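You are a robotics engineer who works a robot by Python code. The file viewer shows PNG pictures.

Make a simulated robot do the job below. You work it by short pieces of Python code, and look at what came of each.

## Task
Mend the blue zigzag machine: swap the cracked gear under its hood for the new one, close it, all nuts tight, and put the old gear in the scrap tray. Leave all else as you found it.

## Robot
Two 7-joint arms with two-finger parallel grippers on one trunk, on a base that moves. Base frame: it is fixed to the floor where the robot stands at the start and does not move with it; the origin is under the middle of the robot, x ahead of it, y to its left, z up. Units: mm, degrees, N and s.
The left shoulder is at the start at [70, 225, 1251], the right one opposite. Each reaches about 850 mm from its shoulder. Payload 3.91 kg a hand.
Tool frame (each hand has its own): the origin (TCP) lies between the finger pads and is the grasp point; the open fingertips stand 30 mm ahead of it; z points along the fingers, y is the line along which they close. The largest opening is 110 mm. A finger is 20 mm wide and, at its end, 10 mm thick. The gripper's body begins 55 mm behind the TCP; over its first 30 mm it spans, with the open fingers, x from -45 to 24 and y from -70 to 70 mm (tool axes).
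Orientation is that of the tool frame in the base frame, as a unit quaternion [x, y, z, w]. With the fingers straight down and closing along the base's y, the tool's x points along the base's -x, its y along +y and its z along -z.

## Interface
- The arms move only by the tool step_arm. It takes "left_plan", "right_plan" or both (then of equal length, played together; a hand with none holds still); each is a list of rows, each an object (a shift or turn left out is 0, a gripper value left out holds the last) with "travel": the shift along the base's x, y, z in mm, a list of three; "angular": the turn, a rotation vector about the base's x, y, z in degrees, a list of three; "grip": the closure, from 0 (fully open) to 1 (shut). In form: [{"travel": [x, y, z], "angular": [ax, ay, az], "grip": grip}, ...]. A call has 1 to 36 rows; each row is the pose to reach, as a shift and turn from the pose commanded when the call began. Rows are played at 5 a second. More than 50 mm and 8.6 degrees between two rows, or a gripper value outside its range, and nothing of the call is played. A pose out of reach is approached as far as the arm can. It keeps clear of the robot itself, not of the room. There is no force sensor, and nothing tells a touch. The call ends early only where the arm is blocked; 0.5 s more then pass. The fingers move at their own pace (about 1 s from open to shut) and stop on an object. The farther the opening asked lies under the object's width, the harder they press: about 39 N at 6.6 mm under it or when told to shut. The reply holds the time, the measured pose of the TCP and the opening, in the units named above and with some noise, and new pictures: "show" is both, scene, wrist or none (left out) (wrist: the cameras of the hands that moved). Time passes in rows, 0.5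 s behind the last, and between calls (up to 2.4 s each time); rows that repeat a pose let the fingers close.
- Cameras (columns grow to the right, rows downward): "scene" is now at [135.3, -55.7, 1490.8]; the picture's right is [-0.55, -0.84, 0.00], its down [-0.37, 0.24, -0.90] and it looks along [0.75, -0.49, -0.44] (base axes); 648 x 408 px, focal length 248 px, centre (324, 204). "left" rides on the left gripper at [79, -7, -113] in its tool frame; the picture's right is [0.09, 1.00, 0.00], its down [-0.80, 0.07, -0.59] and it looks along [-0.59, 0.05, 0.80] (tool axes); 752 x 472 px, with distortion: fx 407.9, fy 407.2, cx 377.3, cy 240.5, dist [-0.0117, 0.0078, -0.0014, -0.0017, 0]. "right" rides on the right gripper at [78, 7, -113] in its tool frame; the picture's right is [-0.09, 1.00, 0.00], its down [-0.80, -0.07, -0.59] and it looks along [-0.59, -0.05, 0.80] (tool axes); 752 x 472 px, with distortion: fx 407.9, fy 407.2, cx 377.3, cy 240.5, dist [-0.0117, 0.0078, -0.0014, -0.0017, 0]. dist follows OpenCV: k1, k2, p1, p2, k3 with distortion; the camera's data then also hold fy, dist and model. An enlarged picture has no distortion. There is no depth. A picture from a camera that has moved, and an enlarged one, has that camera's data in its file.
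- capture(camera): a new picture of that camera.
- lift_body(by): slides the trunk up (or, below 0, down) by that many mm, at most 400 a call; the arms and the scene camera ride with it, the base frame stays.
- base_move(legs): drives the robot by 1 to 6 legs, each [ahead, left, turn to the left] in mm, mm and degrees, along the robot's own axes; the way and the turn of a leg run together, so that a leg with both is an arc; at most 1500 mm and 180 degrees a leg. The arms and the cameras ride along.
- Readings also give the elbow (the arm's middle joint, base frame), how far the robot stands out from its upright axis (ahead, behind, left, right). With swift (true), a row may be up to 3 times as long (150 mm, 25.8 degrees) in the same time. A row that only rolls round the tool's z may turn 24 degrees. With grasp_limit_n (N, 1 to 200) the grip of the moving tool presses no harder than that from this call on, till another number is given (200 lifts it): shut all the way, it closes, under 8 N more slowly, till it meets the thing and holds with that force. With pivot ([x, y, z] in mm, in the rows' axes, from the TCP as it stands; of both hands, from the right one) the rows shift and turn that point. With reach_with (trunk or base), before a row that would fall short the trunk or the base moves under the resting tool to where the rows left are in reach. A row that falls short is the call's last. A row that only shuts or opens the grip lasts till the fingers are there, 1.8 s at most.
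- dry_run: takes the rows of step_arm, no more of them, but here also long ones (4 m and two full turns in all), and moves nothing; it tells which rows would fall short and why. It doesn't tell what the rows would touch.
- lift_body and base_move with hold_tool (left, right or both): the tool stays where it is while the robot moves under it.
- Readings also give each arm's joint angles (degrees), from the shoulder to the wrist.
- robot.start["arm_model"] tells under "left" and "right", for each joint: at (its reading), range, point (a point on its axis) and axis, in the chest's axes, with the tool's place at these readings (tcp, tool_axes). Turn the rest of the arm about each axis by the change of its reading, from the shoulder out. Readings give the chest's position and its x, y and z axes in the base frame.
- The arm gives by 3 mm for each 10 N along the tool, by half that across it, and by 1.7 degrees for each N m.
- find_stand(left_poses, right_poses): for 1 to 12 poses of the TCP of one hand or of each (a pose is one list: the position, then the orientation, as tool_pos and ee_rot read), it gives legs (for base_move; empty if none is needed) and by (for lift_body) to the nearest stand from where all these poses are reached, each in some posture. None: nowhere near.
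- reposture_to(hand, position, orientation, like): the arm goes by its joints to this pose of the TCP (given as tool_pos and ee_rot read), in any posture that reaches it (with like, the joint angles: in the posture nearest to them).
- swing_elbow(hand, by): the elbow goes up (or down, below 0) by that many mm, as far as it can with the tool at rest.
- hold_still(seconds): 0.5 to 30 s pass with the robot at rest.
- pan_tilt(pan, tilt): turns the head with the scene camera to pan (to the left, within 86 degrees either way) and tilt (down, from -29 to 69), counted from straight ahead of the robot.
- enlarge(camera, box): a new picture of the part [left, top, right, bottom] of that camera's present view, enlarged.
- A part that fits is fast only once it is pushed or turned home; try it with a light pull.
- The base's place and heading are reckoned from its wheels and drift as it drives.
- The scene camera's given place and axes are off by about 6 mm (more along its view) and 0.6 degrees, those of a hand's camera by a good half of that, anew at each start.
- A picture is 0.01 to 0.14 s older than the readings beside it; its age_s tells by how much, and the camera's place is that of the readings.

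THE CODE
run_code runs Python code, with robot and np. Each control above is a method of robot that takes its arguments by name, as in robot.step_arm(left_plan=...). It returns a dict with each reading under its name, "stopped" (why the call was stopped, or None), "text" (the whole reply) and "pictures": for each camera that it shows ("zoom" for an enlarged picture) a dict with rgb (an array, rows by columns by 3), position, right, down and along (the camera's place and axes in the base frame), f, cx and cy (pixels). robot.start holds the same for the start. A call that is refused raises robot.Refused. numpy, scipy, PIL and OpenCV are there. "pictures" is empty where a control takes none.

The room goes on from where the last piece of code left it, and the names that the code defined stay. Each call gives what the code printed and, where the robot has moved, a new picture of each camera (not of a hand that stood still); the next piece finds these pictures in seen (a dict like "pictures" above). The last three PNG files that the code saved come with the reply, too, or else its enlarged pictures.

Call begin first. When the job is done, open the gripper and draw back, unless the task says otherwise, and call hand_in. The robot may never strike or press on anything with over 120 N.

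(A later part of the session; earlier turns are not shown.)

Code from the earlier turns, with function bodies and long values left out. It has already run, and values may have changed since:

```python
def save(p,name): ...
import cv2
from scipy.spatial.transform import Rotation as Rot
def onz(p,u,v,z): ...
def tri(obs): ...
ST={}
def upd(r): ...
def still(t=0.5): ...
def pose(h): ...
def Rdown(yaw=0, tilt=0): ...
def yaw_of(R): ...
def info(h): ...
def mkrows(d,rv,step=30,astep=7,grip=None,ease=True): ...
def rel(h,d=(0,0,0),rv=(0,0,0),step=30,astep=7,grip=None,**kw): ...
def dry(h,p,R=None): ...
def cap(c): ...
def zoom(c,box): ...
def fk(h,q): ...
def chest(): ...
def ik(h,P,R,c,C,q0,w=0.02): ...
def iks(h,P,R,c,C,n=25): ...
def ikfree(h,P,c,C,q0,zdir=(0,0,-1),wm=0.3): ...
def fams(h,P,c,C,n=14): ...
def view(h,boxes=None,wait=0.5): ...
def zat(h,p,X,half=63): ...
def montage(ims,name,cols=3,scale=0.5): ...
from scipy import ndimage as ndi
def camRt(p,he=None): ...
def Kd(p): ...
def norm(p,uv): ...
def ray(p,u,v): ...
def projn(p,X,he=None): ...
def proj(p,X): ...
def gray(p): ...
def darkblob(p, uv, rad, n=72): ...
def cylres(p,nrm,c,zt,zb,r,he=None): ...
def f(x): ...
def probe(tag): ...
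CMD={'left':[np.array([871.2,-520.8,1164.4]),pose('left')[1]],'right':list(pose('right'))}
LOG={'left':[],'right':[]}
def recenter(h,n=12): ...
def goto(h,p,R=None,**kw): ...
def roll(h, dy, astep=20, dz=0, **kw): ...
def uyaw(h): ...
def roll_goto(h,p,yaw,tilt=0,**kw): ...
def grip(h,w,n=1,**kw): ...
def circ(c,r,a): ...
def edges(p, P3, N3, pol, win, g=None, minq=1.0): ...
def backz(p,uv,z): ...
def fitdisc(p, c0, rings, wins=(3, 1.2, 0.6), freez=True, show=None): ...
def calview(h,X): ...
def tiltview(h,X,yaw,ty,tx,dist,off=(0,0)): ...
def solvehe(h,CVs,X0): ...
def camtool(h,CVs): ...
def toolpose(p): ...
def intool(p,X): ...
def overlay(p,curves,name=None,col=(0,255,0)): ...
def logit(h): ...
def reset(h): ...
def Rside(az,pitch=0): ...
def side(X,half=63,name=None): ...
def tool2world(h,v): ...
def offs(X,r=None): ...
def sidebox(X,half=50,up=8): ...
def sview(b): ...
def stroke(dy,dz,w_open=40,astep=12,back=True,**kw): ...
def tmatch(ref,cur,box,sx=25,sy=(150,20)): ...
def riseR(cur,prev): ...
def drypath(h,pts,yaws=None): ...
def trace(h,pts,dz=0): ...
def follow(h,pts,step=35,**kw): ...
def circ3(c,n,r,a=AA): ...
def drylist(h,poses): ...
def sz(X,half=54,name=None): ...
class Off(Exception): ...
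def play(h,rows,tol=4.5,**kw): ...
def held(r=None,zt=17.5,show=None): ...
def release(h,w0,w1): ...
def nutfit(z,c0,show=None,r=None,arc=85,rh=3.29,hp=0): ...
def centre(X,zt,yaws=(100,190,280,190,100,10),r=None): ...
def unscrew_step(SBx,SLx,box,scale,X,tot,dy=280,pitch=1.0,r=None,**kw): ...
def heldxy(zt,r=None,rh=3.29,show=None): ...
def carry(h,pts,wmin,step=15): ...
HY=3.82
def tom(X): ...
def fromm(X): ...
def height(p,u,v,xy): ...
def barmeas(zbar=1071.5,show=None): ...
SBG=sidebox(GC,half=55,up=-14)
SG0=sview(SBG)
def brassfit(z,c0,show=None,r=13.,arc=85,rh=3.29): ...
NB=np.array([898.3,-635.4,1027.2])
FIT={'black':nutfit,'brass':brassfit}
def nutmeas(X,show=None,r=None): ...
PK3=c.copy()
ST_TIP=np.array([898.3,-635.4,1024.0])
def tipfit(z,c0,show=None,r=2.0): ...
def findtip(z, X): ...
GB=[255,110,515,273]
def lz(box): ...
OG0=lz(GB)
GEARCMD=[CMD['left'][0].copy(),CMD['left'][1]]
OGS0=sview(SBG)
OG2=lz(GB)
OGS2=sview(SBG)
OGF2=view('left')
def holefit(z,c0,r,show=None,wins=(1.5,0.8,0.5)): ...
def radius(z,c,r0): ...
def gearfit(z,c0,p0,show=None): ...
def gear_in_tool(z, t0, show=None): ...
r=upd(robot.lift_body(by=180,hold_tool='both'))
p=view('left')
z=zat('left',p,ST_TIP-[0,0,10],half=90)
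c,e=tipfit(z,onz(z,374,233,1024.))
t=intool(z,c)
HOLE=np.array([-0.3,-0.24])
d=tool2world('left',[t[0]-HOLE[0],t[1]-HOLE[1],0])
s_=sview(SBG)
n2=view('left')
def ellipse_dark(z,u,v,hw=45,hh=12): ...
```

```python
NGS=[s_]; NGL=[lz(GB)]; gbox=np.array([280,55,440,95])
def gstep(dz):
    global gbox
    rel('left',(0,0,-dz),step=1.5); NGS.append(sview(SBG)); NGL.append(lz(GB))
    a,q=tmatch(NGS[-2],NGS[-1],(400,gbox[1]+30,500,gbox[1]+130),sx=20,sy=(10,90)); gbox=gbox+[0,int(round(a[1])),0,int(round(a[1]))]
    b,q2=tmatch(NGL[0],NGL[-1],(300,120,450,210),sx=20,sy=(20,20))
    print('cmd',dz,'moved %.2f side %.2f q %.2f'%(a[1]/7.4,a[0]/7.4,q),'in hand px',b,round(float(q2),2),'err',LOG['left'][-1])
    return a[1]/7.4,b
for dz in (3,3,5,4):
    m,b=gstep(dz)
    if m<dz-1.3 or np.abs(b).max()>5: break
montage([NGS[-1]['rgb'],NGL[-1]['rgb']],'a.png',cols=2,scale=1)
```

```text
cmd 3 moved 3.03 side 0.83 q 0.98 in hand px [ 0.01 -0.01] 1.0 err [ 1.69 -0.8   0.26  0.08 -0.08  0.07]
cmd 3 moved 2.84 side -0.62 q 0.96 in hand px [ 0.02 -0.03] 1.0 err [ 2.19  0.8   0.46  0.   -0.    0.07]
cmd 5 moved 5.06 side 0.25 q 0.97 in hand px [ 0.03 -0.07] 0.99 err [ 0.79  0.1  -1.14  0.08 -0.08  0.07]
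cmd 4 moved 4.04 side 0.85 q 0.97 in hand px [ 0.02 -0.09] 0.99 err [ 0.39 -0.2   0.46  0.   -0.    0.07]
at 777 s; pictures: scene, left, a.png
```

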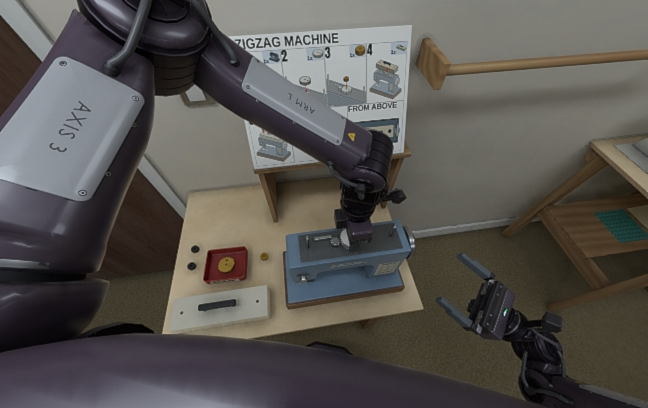

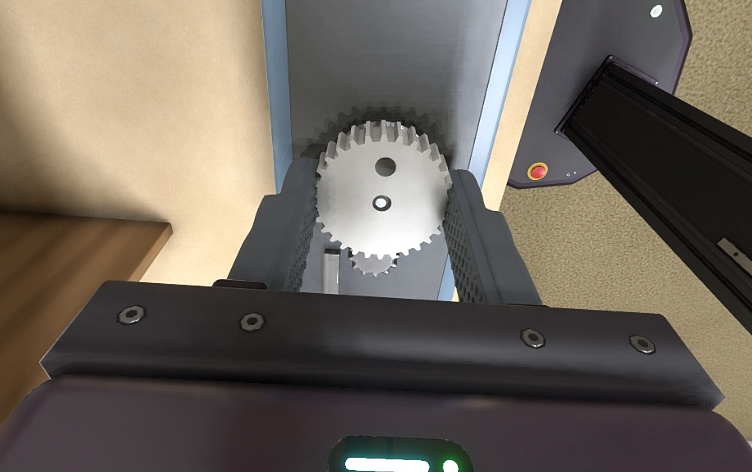

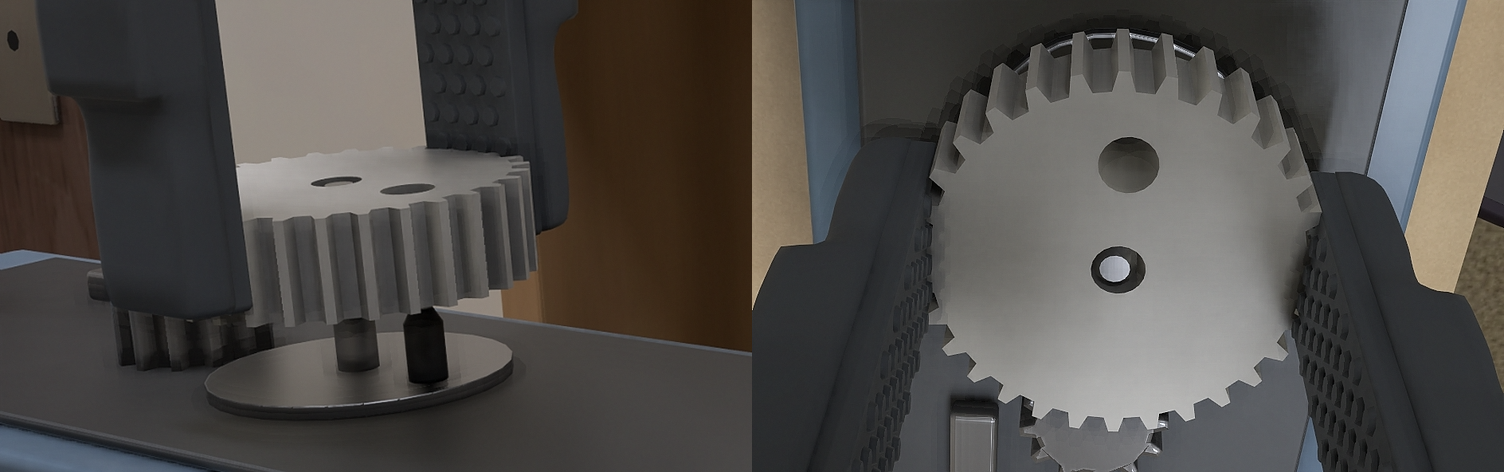

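```python
rel('left',tool2world('left',[0,-0.4,0]))
for dz in (3,3,3,2.5,1.5,1.2):
    m,b=gstep(dz)
    if m<dz-1.3 or np.abs(b).max()>5: break
montage([NGS[-1]['rgb'],NGL[-1]['rgb'],OGS0['rgb'],OG0['rgb']],'a.png',cols=2,scale=1)
```

```text
cmd 3 moved 2.30 side 0.12 q 0.99 in hand px [ 0.01 -0.09] 0.99 err [-0.21  0.47  0.36  0.   -0.    0.07]
cmd 3 moved 3.26 side 1.28 q 0.95 in hand px [ 0.02 -0.04] 0.98 err [ 2.19 -0.73  0.96  0.   -0.    0.07]
cmd 3 moved 3.46 side 0.27 q 0.98 in hand px [-0.01 -0.01] 0.98 err [ 1.09  0.27  0.16  0.08 -0.08  0.07]
cmd 2.5 moved 3.13 side 0.02 q 0.99 in hand px [-0.02  0.03] 0.98 err [ 1.19  0.07 -0.04  0.08 -0.08  0.07]
cmd 1.5 moved 0.20 side 0.27 q 0.99 in hand px [-0.03  0.04] 0.98 err [ 1.19 -0.03  1.26  0.   -0.    0.07]
cmd 1.2 moved 0.07 side -0.01 q 0.99 in hand px [-0.03  0.04] 0.98 err [ 1.19 -0.03  2.46  0.   -0.    0.07]
at 781 s; pictures: scene, left, a.png
```

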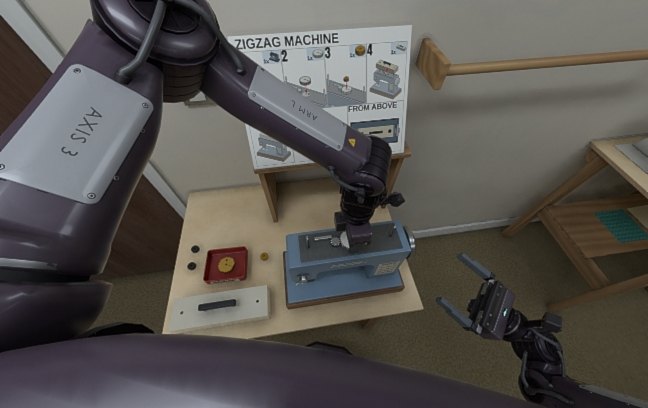

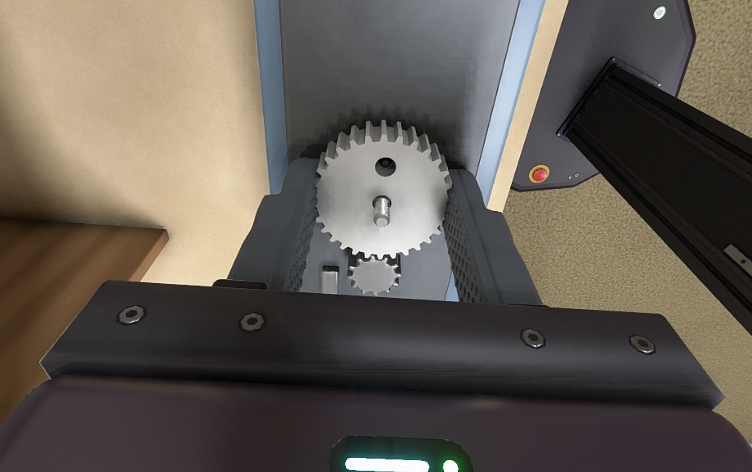

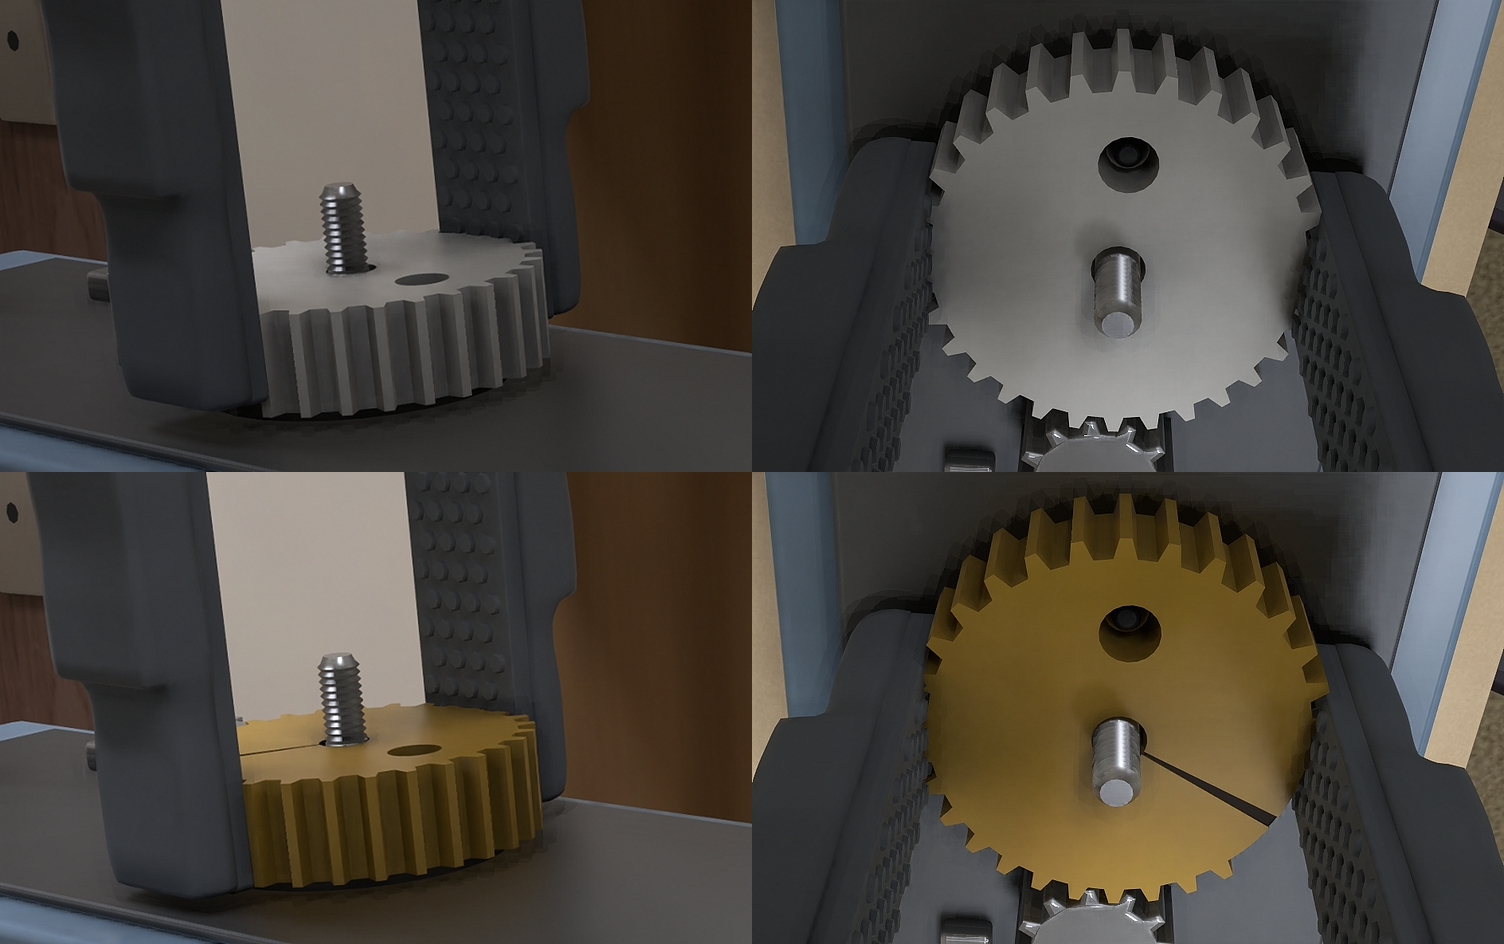

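```python
rel('left',(0,0,1.5)); release('left',48,66)
rel('left',(0,0,30),step=8); a=sview(SBG); SGNEW=a
rel('left',(0,0,50),step=15)
roll('left',255-uyaw('left'))
grip('left',42)
follow('left',[[905,-560,1112],[915,-460,1108],[935,-405,1100],[945,-370,1030],[960,-360,950],[PK3[0],PK3[1],820]],step=25); info('left')
KIND='brass'
t,w,e,c=offs(PK3); print(t,w,e,c)
rel('left',w+[0,0,24],step=6)
t,w,e,c=offs(PK3); print(t,w,e,c)
rel('left',w*[0.7,0.7,1]+[0,0,17],step=3)
sh=[]; c,t,e,z=nutmeas(PK3,sh); print(t,e)
montage([a['rgb'],sh[0]],'a.png',cols=2,scale=1)
```

```text
left p [ 972.  -366.7  821. ] yaw -105.0 z [-0.2  0. ] w 42.8 q [68.6, 41.2, -121.8, 78.9, -42.0, -7.7, 39.2] elb [874.7, -201.1, 1297.5] stop None
[ 2.4   1.06 40.21] [  1.65   2.04 -40.21] 0.1015340044343116 [ 975.86 -367.29  780.42]
[-3.68 -0.98 29.9 ] [ -1.89  -3.3  -29.9 ] 0.03463872719906824 [ 973.38 -368.79  775.03]
[-1.4  -1.94 13.95] 0.13670033985857866
at 799 s; pictures: scene, left, a.png
```

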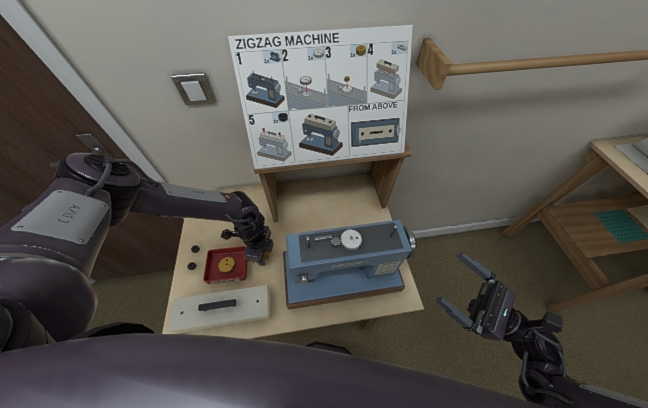

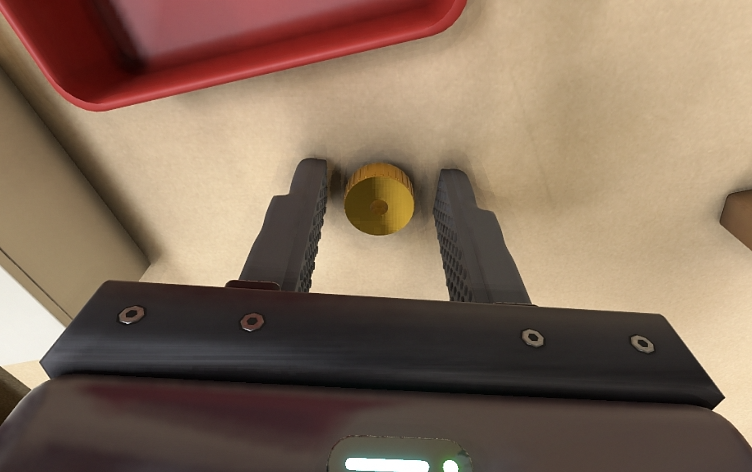

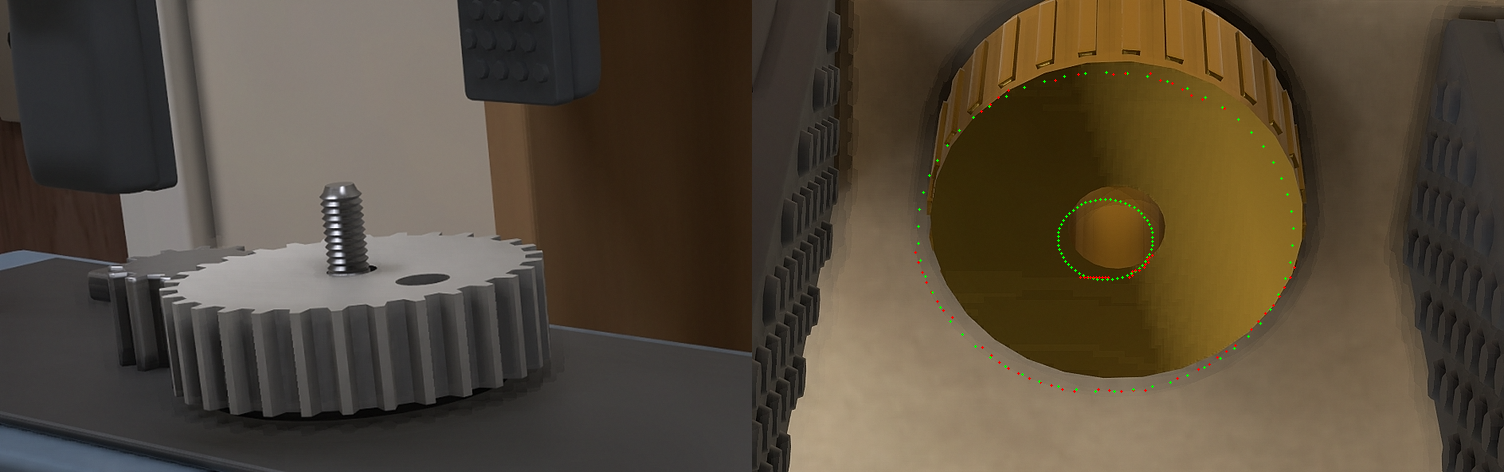

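```python
def chan(z,k=2):
    q=dict(z); q['rgb']=np.repeat(np.asarray(z['rgb'])[:,:,k:k+1],3,2); return q
def brassfit(z,c0,show=None,arc=85):
    b=chan(z); c,_=fitdisc(b,c0,[(13,0,1,75)],wins=(5,2.5),freez=False)
    return fitdisc(b,c,[(13,0,1,arc)],wins=(1.2,0.7,0.5),show=show)
FIT['brass']=brassfit
sh=[]; c,t,e,z=nutmeas(PK3,sh); print(c,t,e)
rel('left',tool2world('left',[t[0],t[1],t[2]-16.8]),step=3)
c,t,e,z=nutmeas(PK3,sh); print(c,t,e); ZH=t[2]
grip('left',0,grasp_limit_n=15); print(ST['left_width'])
rel('left',(0,0,10),step=3)
def heldb(zt,show=None):
    p=view('left'); Rt,tt=toolpose(p); X=tt+Rt@np.array([0,0,zt]); z=zat('left',p,X,half=70); b=chan(z) if KIND=='brass' else z
    c,e=fitdisc(b,X,[(13,0,1,50)],wins=(3,1.5,0.7,0.5),freez=False,show=show)
    return intool(z,c),round(e,3),ST['left_width']
print(heldb(ZH,sh)); montage(sh,'a.png',cols=3,scale=0.66)
```

```text
[ 973.47 -367.49  775.83] [-0.75 -1.15 14.71] 0.02686147625029811
[ 973.2  -367.88  776.07] [ 0.89  0.08 16.74] 0.028620204174233166
24.9
(array([ 0.8 , -0.3 , 16.75]), np.float64(0.02), 24.9)
at 805 s; pictures: scene, left, a.png
```

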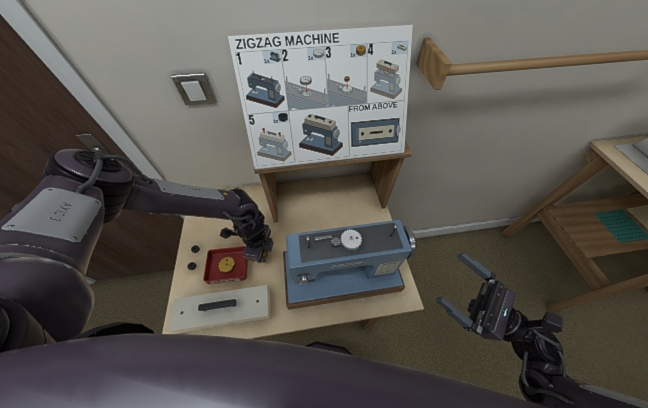

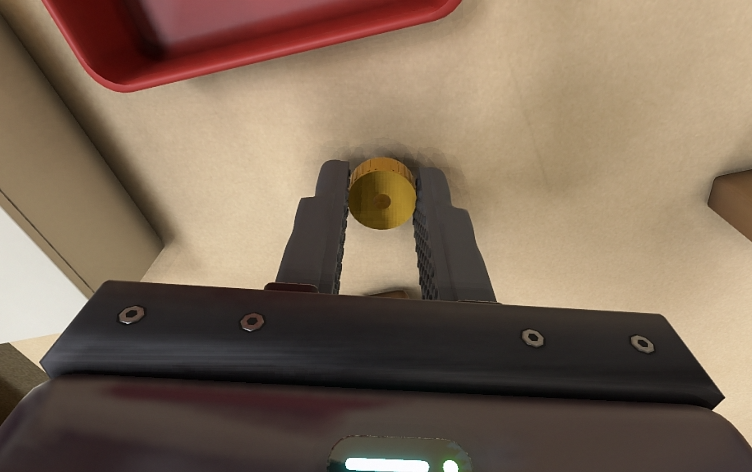

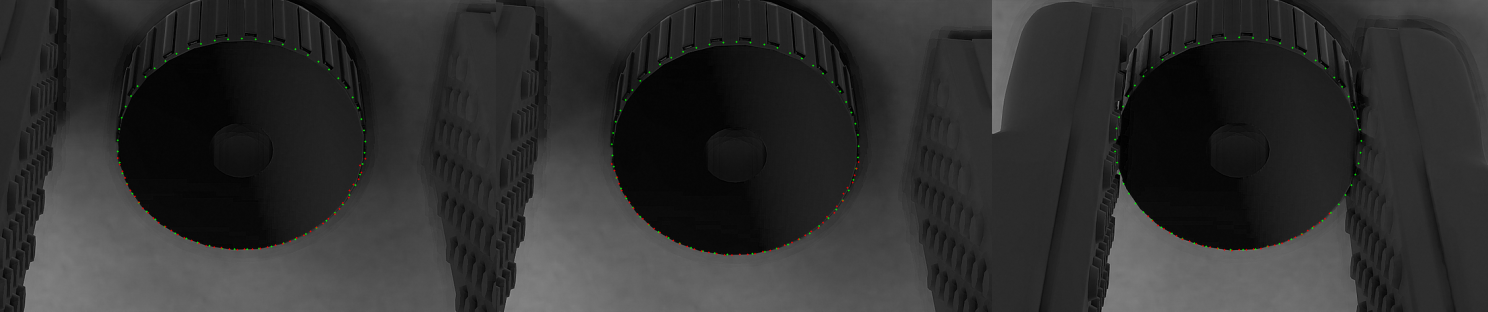

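```python
HN=np.array([0.8,-0.3,16.75])
rel('left',(0,0,30),step=10)
carry('left',[[960,-360,950],[945,-370,1030],[935,-405,1105],[915,-480,1118],[900,-600,1110]],20,step=18)
roll('left',240-uyaw('left'),astep=8)
def over(TIP,gap,aside=0):
    R=CMD['left'][1]; return np.array(TIP)+[0,0,gap+16+HN[2]]-R.apply([HN[0]+aside,HN[1],0])
goto('left',over(ST_TIP,25),Rdown(240),step=12); goto('left',over(ST_TIP,6,22),step=8); info('left')
p=view('left'); z=zat('left',p,ST_TIP,half=63); save(z,'a.png'); print(proj(z,ST_TIP)); print(heldb(16.75))
```

```text
[ 960. -360.  950.] 24.9 [85.1, 55.8, -119.3, 103.0, -57.8, -10.0, 45.4]
[ 945. -370. 1030.] 24.9 [94.7, 60.5, -115.6, 114.8, -69.4, -6.9, 52.8]
[ 935. -405. 1105.] 24.9 [108.3, 55.5, -116.2, 121.0, -75.5, 3.0, 63.8]
[ 915. -480. 1118.] 24.9 [109.4, 41.3, -114.7, 120.4, -72.4, 6.6, 77.3]
[ 900. -600. 1110.] 24.9 [107.3, 17.4, -112.7, 107.1, -68.4, 10.5, 88.7]
left p [ 886.1 -653.6 1063.1] yaw -120.1 z [-0.2 -0.1] w 24.9 q [101.9, 5.2, -115.7, 96.4, -64.1, 9.2, 75.6] elb [903.3, -387.3, 1447.6] stop None
[375.88 236.1 ]
(array([ 0.83, -0.38, 16.75]), np.float64(0.091), 24.9)
at 819 s; pictures: scene, left, a.png
```

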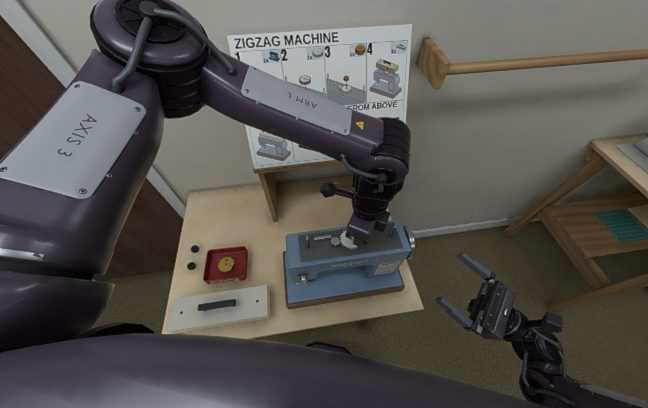

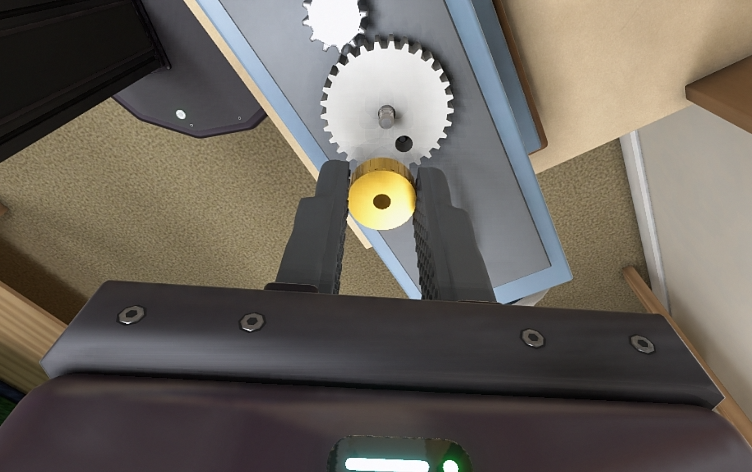

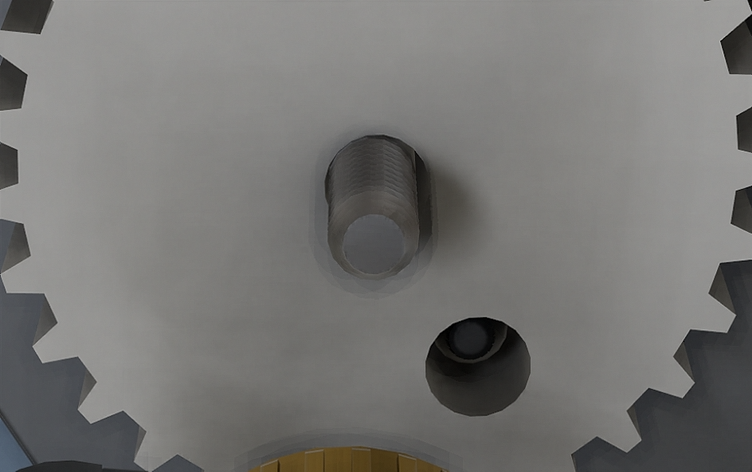

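```python
c=onz(z,373.5,244,1024.); t=intool(z,c); print(c,t)
d=tool2world('left',[t[0]-HN[0],t[1]-HN[1],0]); d[2]=0
rel('left',d,step=8); rel('left',(0,0,-(t[2]-HN[2]-16-2.5)),step=2); info('left'); print(CMD['left'][0])
SBG2=[SBG[0],SBG[1]-14,SBG[2],SBG[3]-14]
s_=sview(SBG2); save(s_,'a.png')
```

```text
[ 897.94 -635.81 1024.  ] [22.62 -0.34 38.68]
left p [ 896.5 -636.2 1059.8] yaw -120.3 z [-0.2  0.1] w 24.9 q [101.9, 8.5, -116.8, 97.9, -63.6, 8.4, 73.6] elb [905.1, -372.1, 1446.8] stop None
[ 898.03 -636.38 1059.32]
at 820 s; pictures: scene, left, a.png
```

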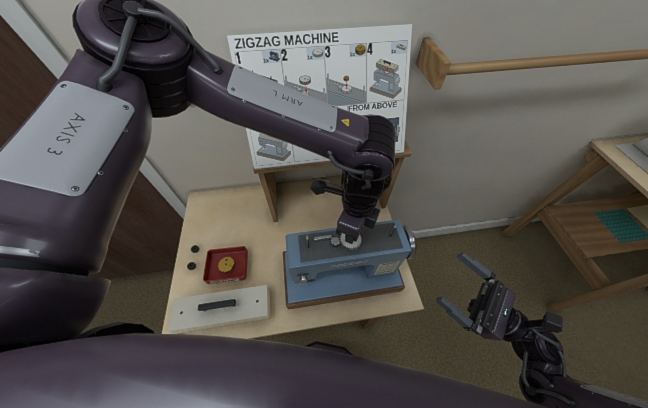

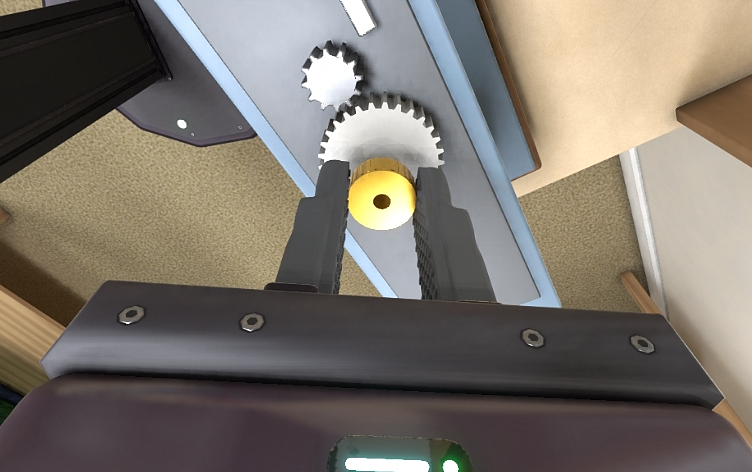

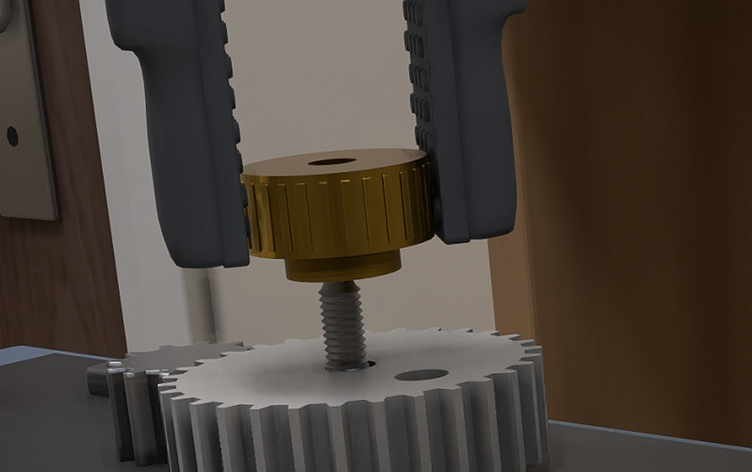

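```python
def sidedir(X):
    d=np.array(X)[:2]-SG0['position'][:2]; d/=np.linalg.norm(d); return np.array([d[1],-d[0],0])
rel('left',-0.7*sidedir(ST_TIP))
SV=[sview(SBG2)]; nbox=np.array([285,150,385,200])
def nstep(dz,SBx,scale,**kw):
    global nbox
    rel('left',(0,0,-dz),step=1.5); SV.append(sview(SBx))
    a,q=tmatch(SV[-2],SV[-1],tuple(nbox),sx=20,sy=(15,60)); nbox=nbox+np.round([a[0],a[1],a[0],a[1]]).astype(int)
    print('cmd',dz,'moved %.2f side %.2f q %.2f'%(a[1]/scale,a[0]/scale,q),'err',LOG['left'][-1][:3])
    return a[1]/scale
tt_=0
for dz in (3,2.5,2.5,2,1.5,1):
    m=nstep(dz,SBG2,7.4); tt_+=m
    if m<dz-1.2: break
print(tt_); save(SV[-1],'a.png')
```

```text
cmd 3 moved 1.31 side 0.34 q 0.98 err [ 0.54 -0.57  2.08]
1.3095452978804305
at 821 s; pictures: scene, a.png
```

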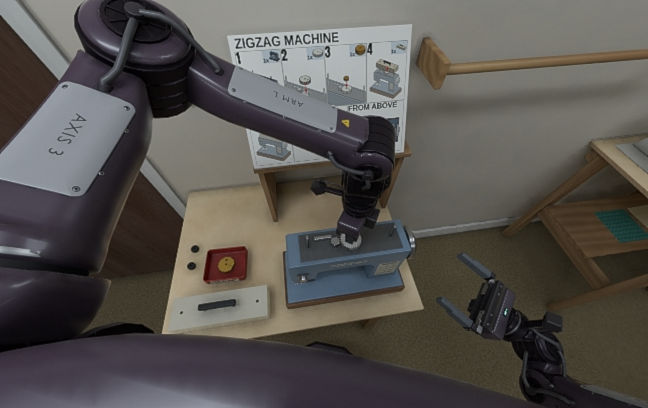

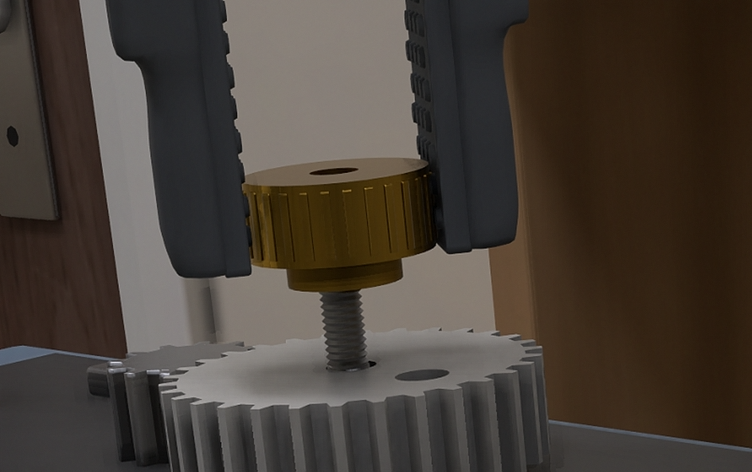

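```python
PREF=p; CREF=c.copy()
def topview(p,zp,cen,half=60,res=0.2):
    n=int(2*half/res); xs=cen[0]-half+res*np.arange(n); ys=cen[1]-half+res*np.arange(n)
    X,Y=np.meshgrid(xs,ys); R,t=camRt(p); C=(np.stack([X,Y,np.full_like(X,zp)],-1)-t)@R; K,d=Kd(p)
    x=C[...,0]/C[...,2];y=C[...,1]/C[...,2]; r2=x*x+y*y; k=1+d[0]*r2+d[1]*r2*r2
    xd=x*k+2*d[2]*x*y+d[3]*(r2+2*x*x); yd=y*k+d[2]*(r2+2*y*y)+2*d[3]*x*y
    return cv2.remap(np.asarray(p['rgb']).astype(np.uint8),(K[0,0]*xd+K[0,2]).astype(np.float32),(K[1,1]*yd+K[1,2]).astype(np.float32),cv2.INTER_CUBIC)
def planeshift(pa,pb,cen,zp,th=10,search=5,res=0.1,show=None):
    A=topview(pa,zp,cen,th,res); B=topview(pb,zp,cen,th+search,res)
    f=lambda I: (lambda g: ndi.gaussian_filter(g,1.5)-ndi.gaussian_filter(g,15))(I.astype(np.float32).mean(2))
    M=cv2.matchTemplate(f(B),f(A),cv2.TM_CCOEFF_NORMED); j,i=np.unravel_index(M.argmax(),M.shape)
    if show is not None: show+= [A,B]
    return np.array([i*res-search,j*res-search,0]),round(float(M.max()),2)
rel('left',(0,0,5),step=2)
def studnow(show=None):
    q=view('left'); s1,q1=planeshift(PREF,q,ST_TIP+Rdown(240).apply([24,0,0]),1011.5,9,show=show)
    s2,q2=planeshift(PREF,q,ST_TIP+Rdown(240).apply([17,-17,0]),1011.5,7,show=show)
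    print('shift',s1,q1,s2,q2); return intool(q,CREF+(s1+s2)/2)
sh=[]; t=studnow(sh); print(t,t[:2]-HN[:2]); montage(sh,'a.png',cols=4,scale=1); save(sview(SBG2),'b.png')
```

```text
shift [0.7 1.  0. ] 0.88 [0.7 1.  0. ] 0.89
[ 0.75 -0.65 37.48] [-0.05 -0.35]
at 823 s; pictures: scene, left, a.png, b.png
```

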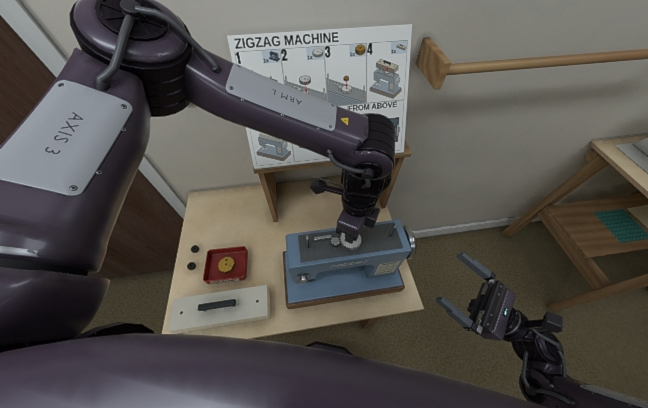

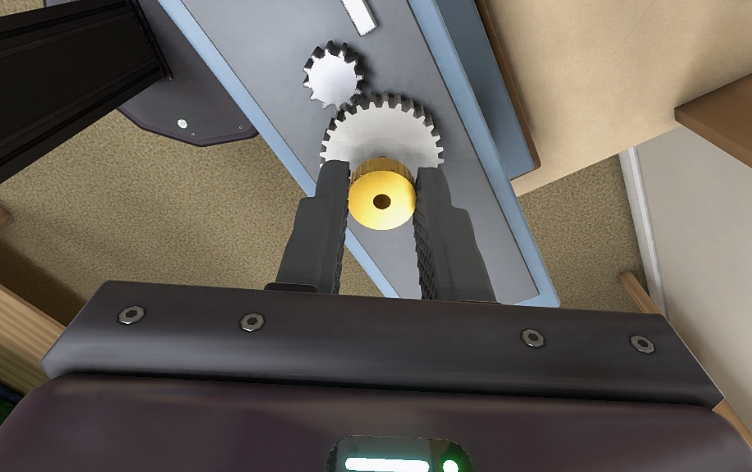

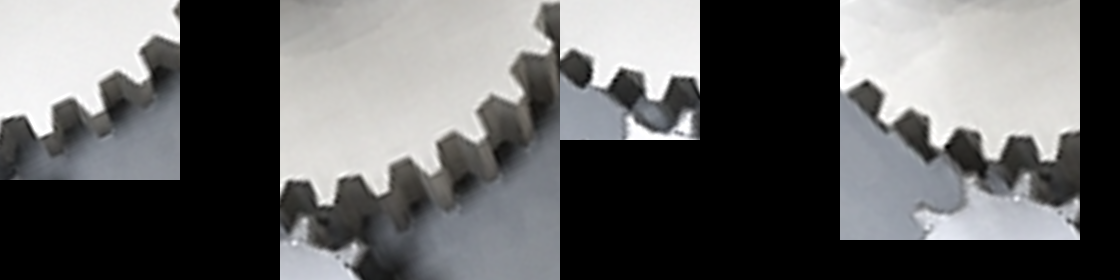

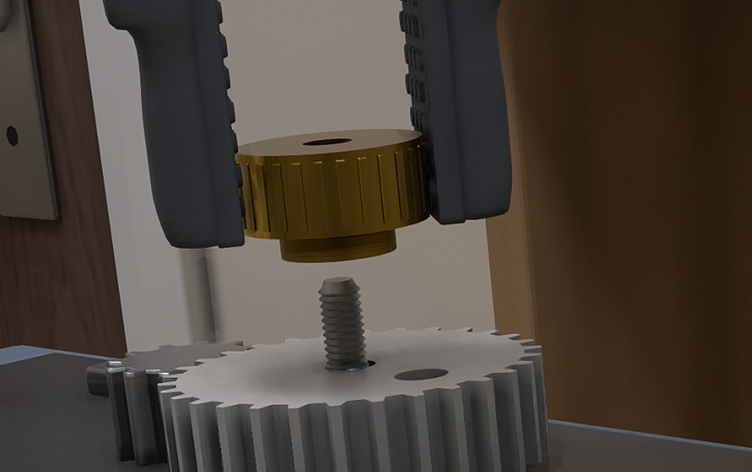

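```python
def collar(z,row,lo,hi,k=2):
    # left and right edges of the collar on a picture row
    g=ndi.gaussian_filter(np.asarray(z['rgb'])[:,:,k].astype(float),1.0)[row-1:row+2].mean(0); d=np.gradient(g)
    m=(lo+hi)//2; a=lo+np.argmin(d[lo:m]); b=m+np.argmax(d[m:hi]); return a,b
rel('left',tool2world('left',[0,-0.7,0])+[0,0,-2.8],step=1.5)
for k in range(3):
    t=studnow(); e=t[:2]-HN[:2]; print(t,e)
    if np.linalg.norm(e)<0.3: break
    rel('left',tool2world('left',[e[0],e[1],0]))
SV=[sview(SBG2)]; save(SV[0],'a.png')
```

```text
shift [-0.4  1.5  0. ] 0.88 [-0.4  1.6  0. ] 0.9
[ 1.27  0.45 34.33] [0.47 0.75]
shift [0.6 1.4 0. ] 0.88 [0.7 1.4 0. ] 0.89
[ 0.78 -0.45 34.66] [-0.02 -0.15]
at 825 s; pictures: scene, a.png
```

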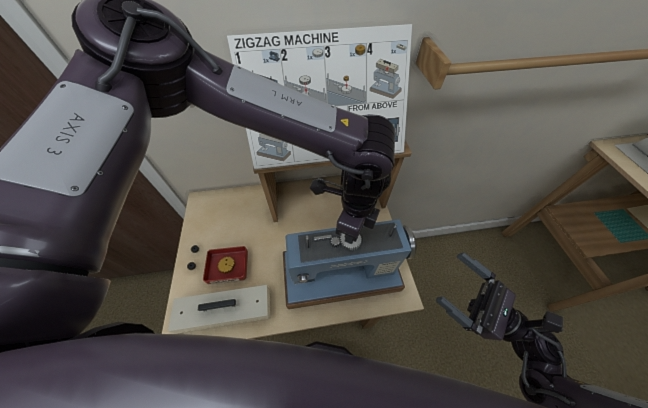

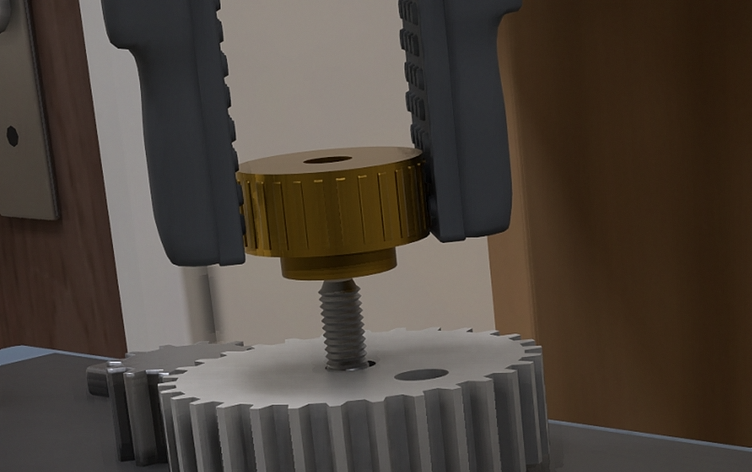

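```python
nbox=np.array([280,147,380,197]); tt_=0; cc=0
for dz in (3.5,2.5,2.5,2,1.5):
    m=nstep(dz,SBG2,7.4); tt_+=m; cc+=dz
    if cc-tt_>1.6: break
print(tt_,cc); save(SV[-1],'a.png'); print(heldb(16.75))
```

```text
cmd 3.5 moved 3.35 side 0.25 q 0.98 err [0.97 0.65 0.48]
cmd 2.5 moved 3.50 side 0.34 q 0.97 err [2.07 0.45 0.68]
cmd 2.5 moved 2.67 side 0.24 q 0.96 err [ 1.17  0.85 -0.22]
cmd 2 moved 0.19 side 0.30 q 0.98 err [1.07 0.85 1.78]
cmd 1.5 moved -0.00 side 0.27 q 1.00 err [1.07 0.85 3.18]
9.716166222430262 12.0
(array([ 1.24, -0.42, 16.75]), np.float64(0.1), 24.8)
at 828 s; pictures: scene, left, a.png
```

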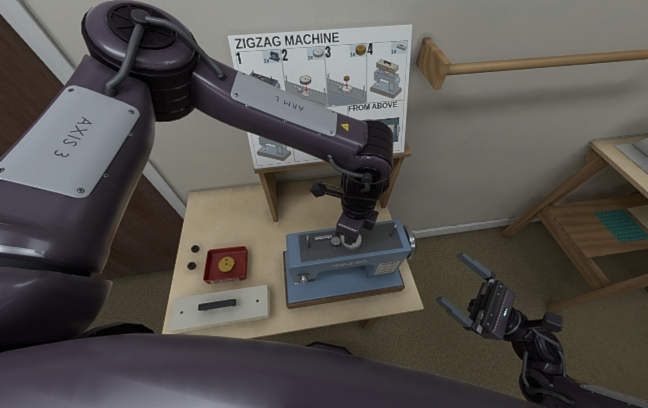

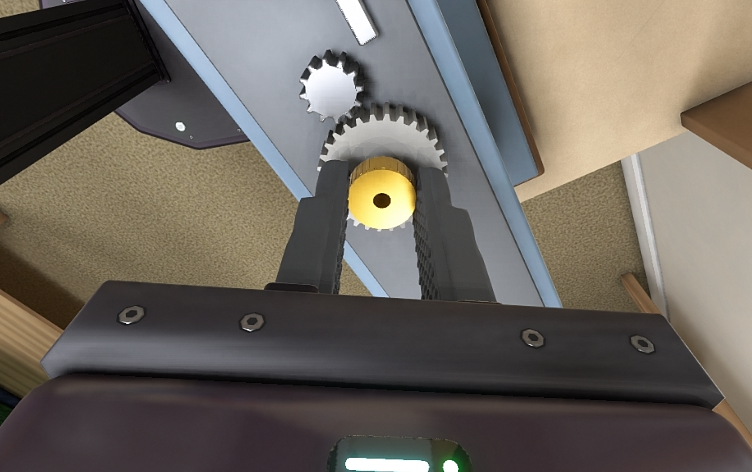

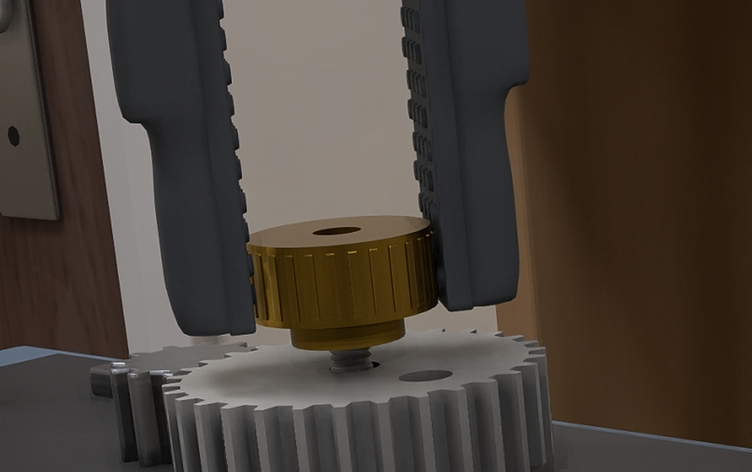

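```python
def screw_about(dy,dz,piv,astep=8,**kw):
    pv=CMD['left'][1].apply([piv[0],piv[1],0]); pv[2]=0; n=int(np.ceil(abs(dy)/astep)); k=int(np.ceil(abs(dy)/170))
    for j in range(k):
        m=int(np.ceil(n/k)); rows=[]
        for i in range(1,m+1):
            a=dy/k*i/m; Rk=Rot.from_euler('z',a,degrees=True)
            rows.append({'travel':(pv-Rk.apply(pv)+[0,0,dz/k*i/m]).tolist(),'angular':[0,0,a]})
        r=play('left',rows,**kw); pv=Rk.apply(pv)
    return r
rel('left',(0,0,0.8))
screw_about(-230,-0.64,[0.9,-0.3]); info('left')
grip('left',40); rel('left',(0,0,1.0))
SV.append(sview(SBG2)); a,q=tmatch(SV[-2],SV[-1],tuple(nbox),sx=20,sy=(15,60)); print(a/7.4,q)
sh=[];c,t,e,z=nutmeas(NB+[0,0,3.5],sh); print(c,t,e)
montage([SV[-1]['rgb'],sh[0]],'a.png',cols=2,scale=1)
```

```text
left p [ 898.  -634.2 1047.5] yaw 9.8 z [-0.1  0.1] w 23.6 q [114.6, -1.1, -134.5, 100.3, -42.2, 17.0, -146.2] elb [879.5, -412.2, 1505.2] stop None
[-0.31  0.4 ] 0.94749683
[ 897.65 -635.9  1032.17] [ 2.78 -0.44 15.87] 0.04342646182088927
at 837 s; pictures: scene, left, a.png
```

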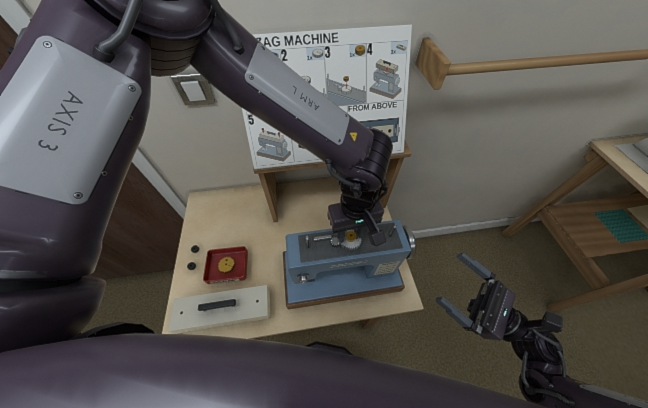

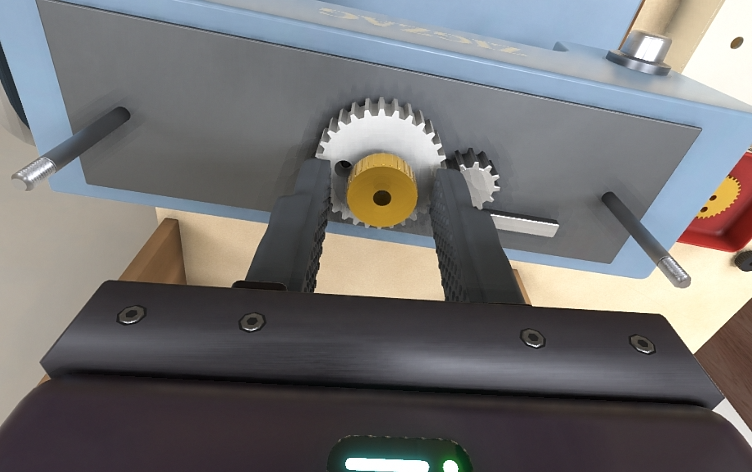

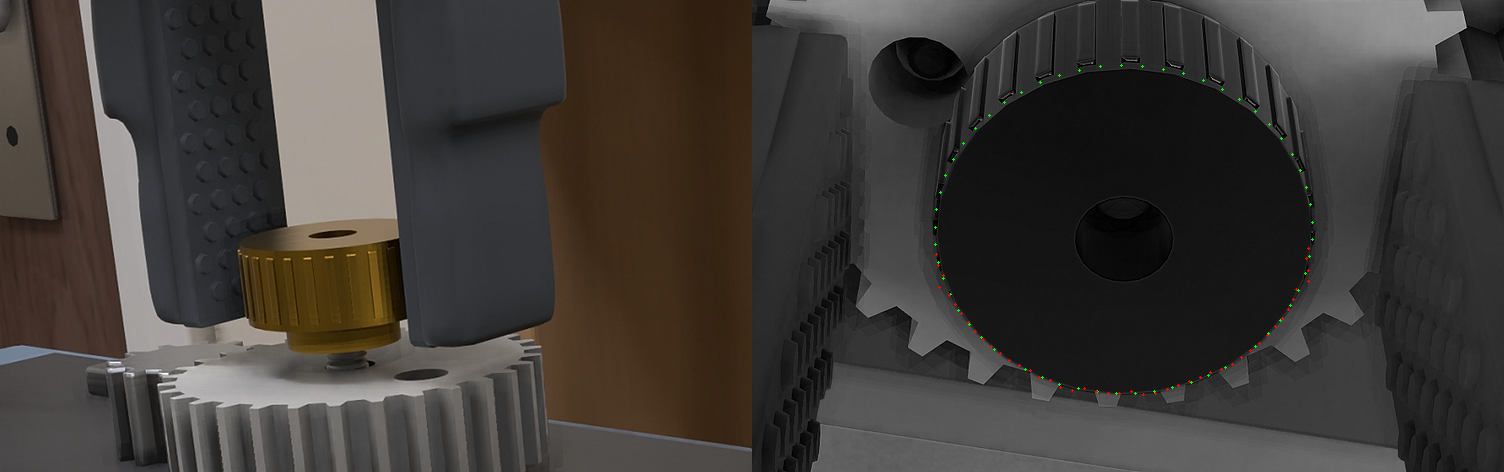

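```python
def brassfit(z,c0,show=None,arc=85):
    b=chan(z); c,_=fitdisc(b,c0,[(13,0,1,80)],wins=(4,2),freez=False)
    c,_=fitdisc(b,c,[(13,0,1,100)],wins=(1.2,0.7),freez=False)
    return fitdisc(b,c,[(13,0,1,95),(13,0,0,40,180)],wins=(0.6,0.4,0.3),show=show)
FIT['brass']=brassfit
rel('left',tool2world('left',[1.8,-0.4,0])+[0,0,0.8])
NBc=centre(NB+[0,0,3.7],17.0,yaws=(10,100,190,280,190,100,10))
print(CMD['left'][0])
```

```text
10 [-0.05 -0.21 17.97] [  0.09  -0.2  -17.97] [ 899.33 -636.72 1032.45] 0.034
100 [ 0.74 -0.33 17.4 ] [  0.46  -0.67 -17.4 ] [ 898.88 -635.15 1030.83] 0.038
190 [ 0.09  0.41 17.29] [  0.16  -0.39 -17.29] [ 898.06 -635.04 1030.05] 0.029
280 [-0.61 -0.15 17.39] [ -0.04  -0.63 -17.39] [ 897.91 -634.51 1032.01] 0.027
190 [ 0.64  0.51 18.02] [  0.72  -0.39 -18.02] [ 897.93 -635.25 1031.16] 0.025
100 [ 0.51 -0.71 17.31] [  0.79  -0.38 -17.31] [ 898.74 -635.43 1030.87] 0.035
10 [-0.39 -0.63 17.18] [  0.49  -0.55 -17.18] [ 898.87 -637.36 1031.05] 0.033
median [   0.09   -0.21   17.39    0.46   -0.39  -17.39  898.74 -635.25 1031.05]
[ 897.51 -635.31 1048.09]
at 851 s; pictures: scene, 1265_zoom.png, 1269_zoom.png, 1273_zoom.png
```

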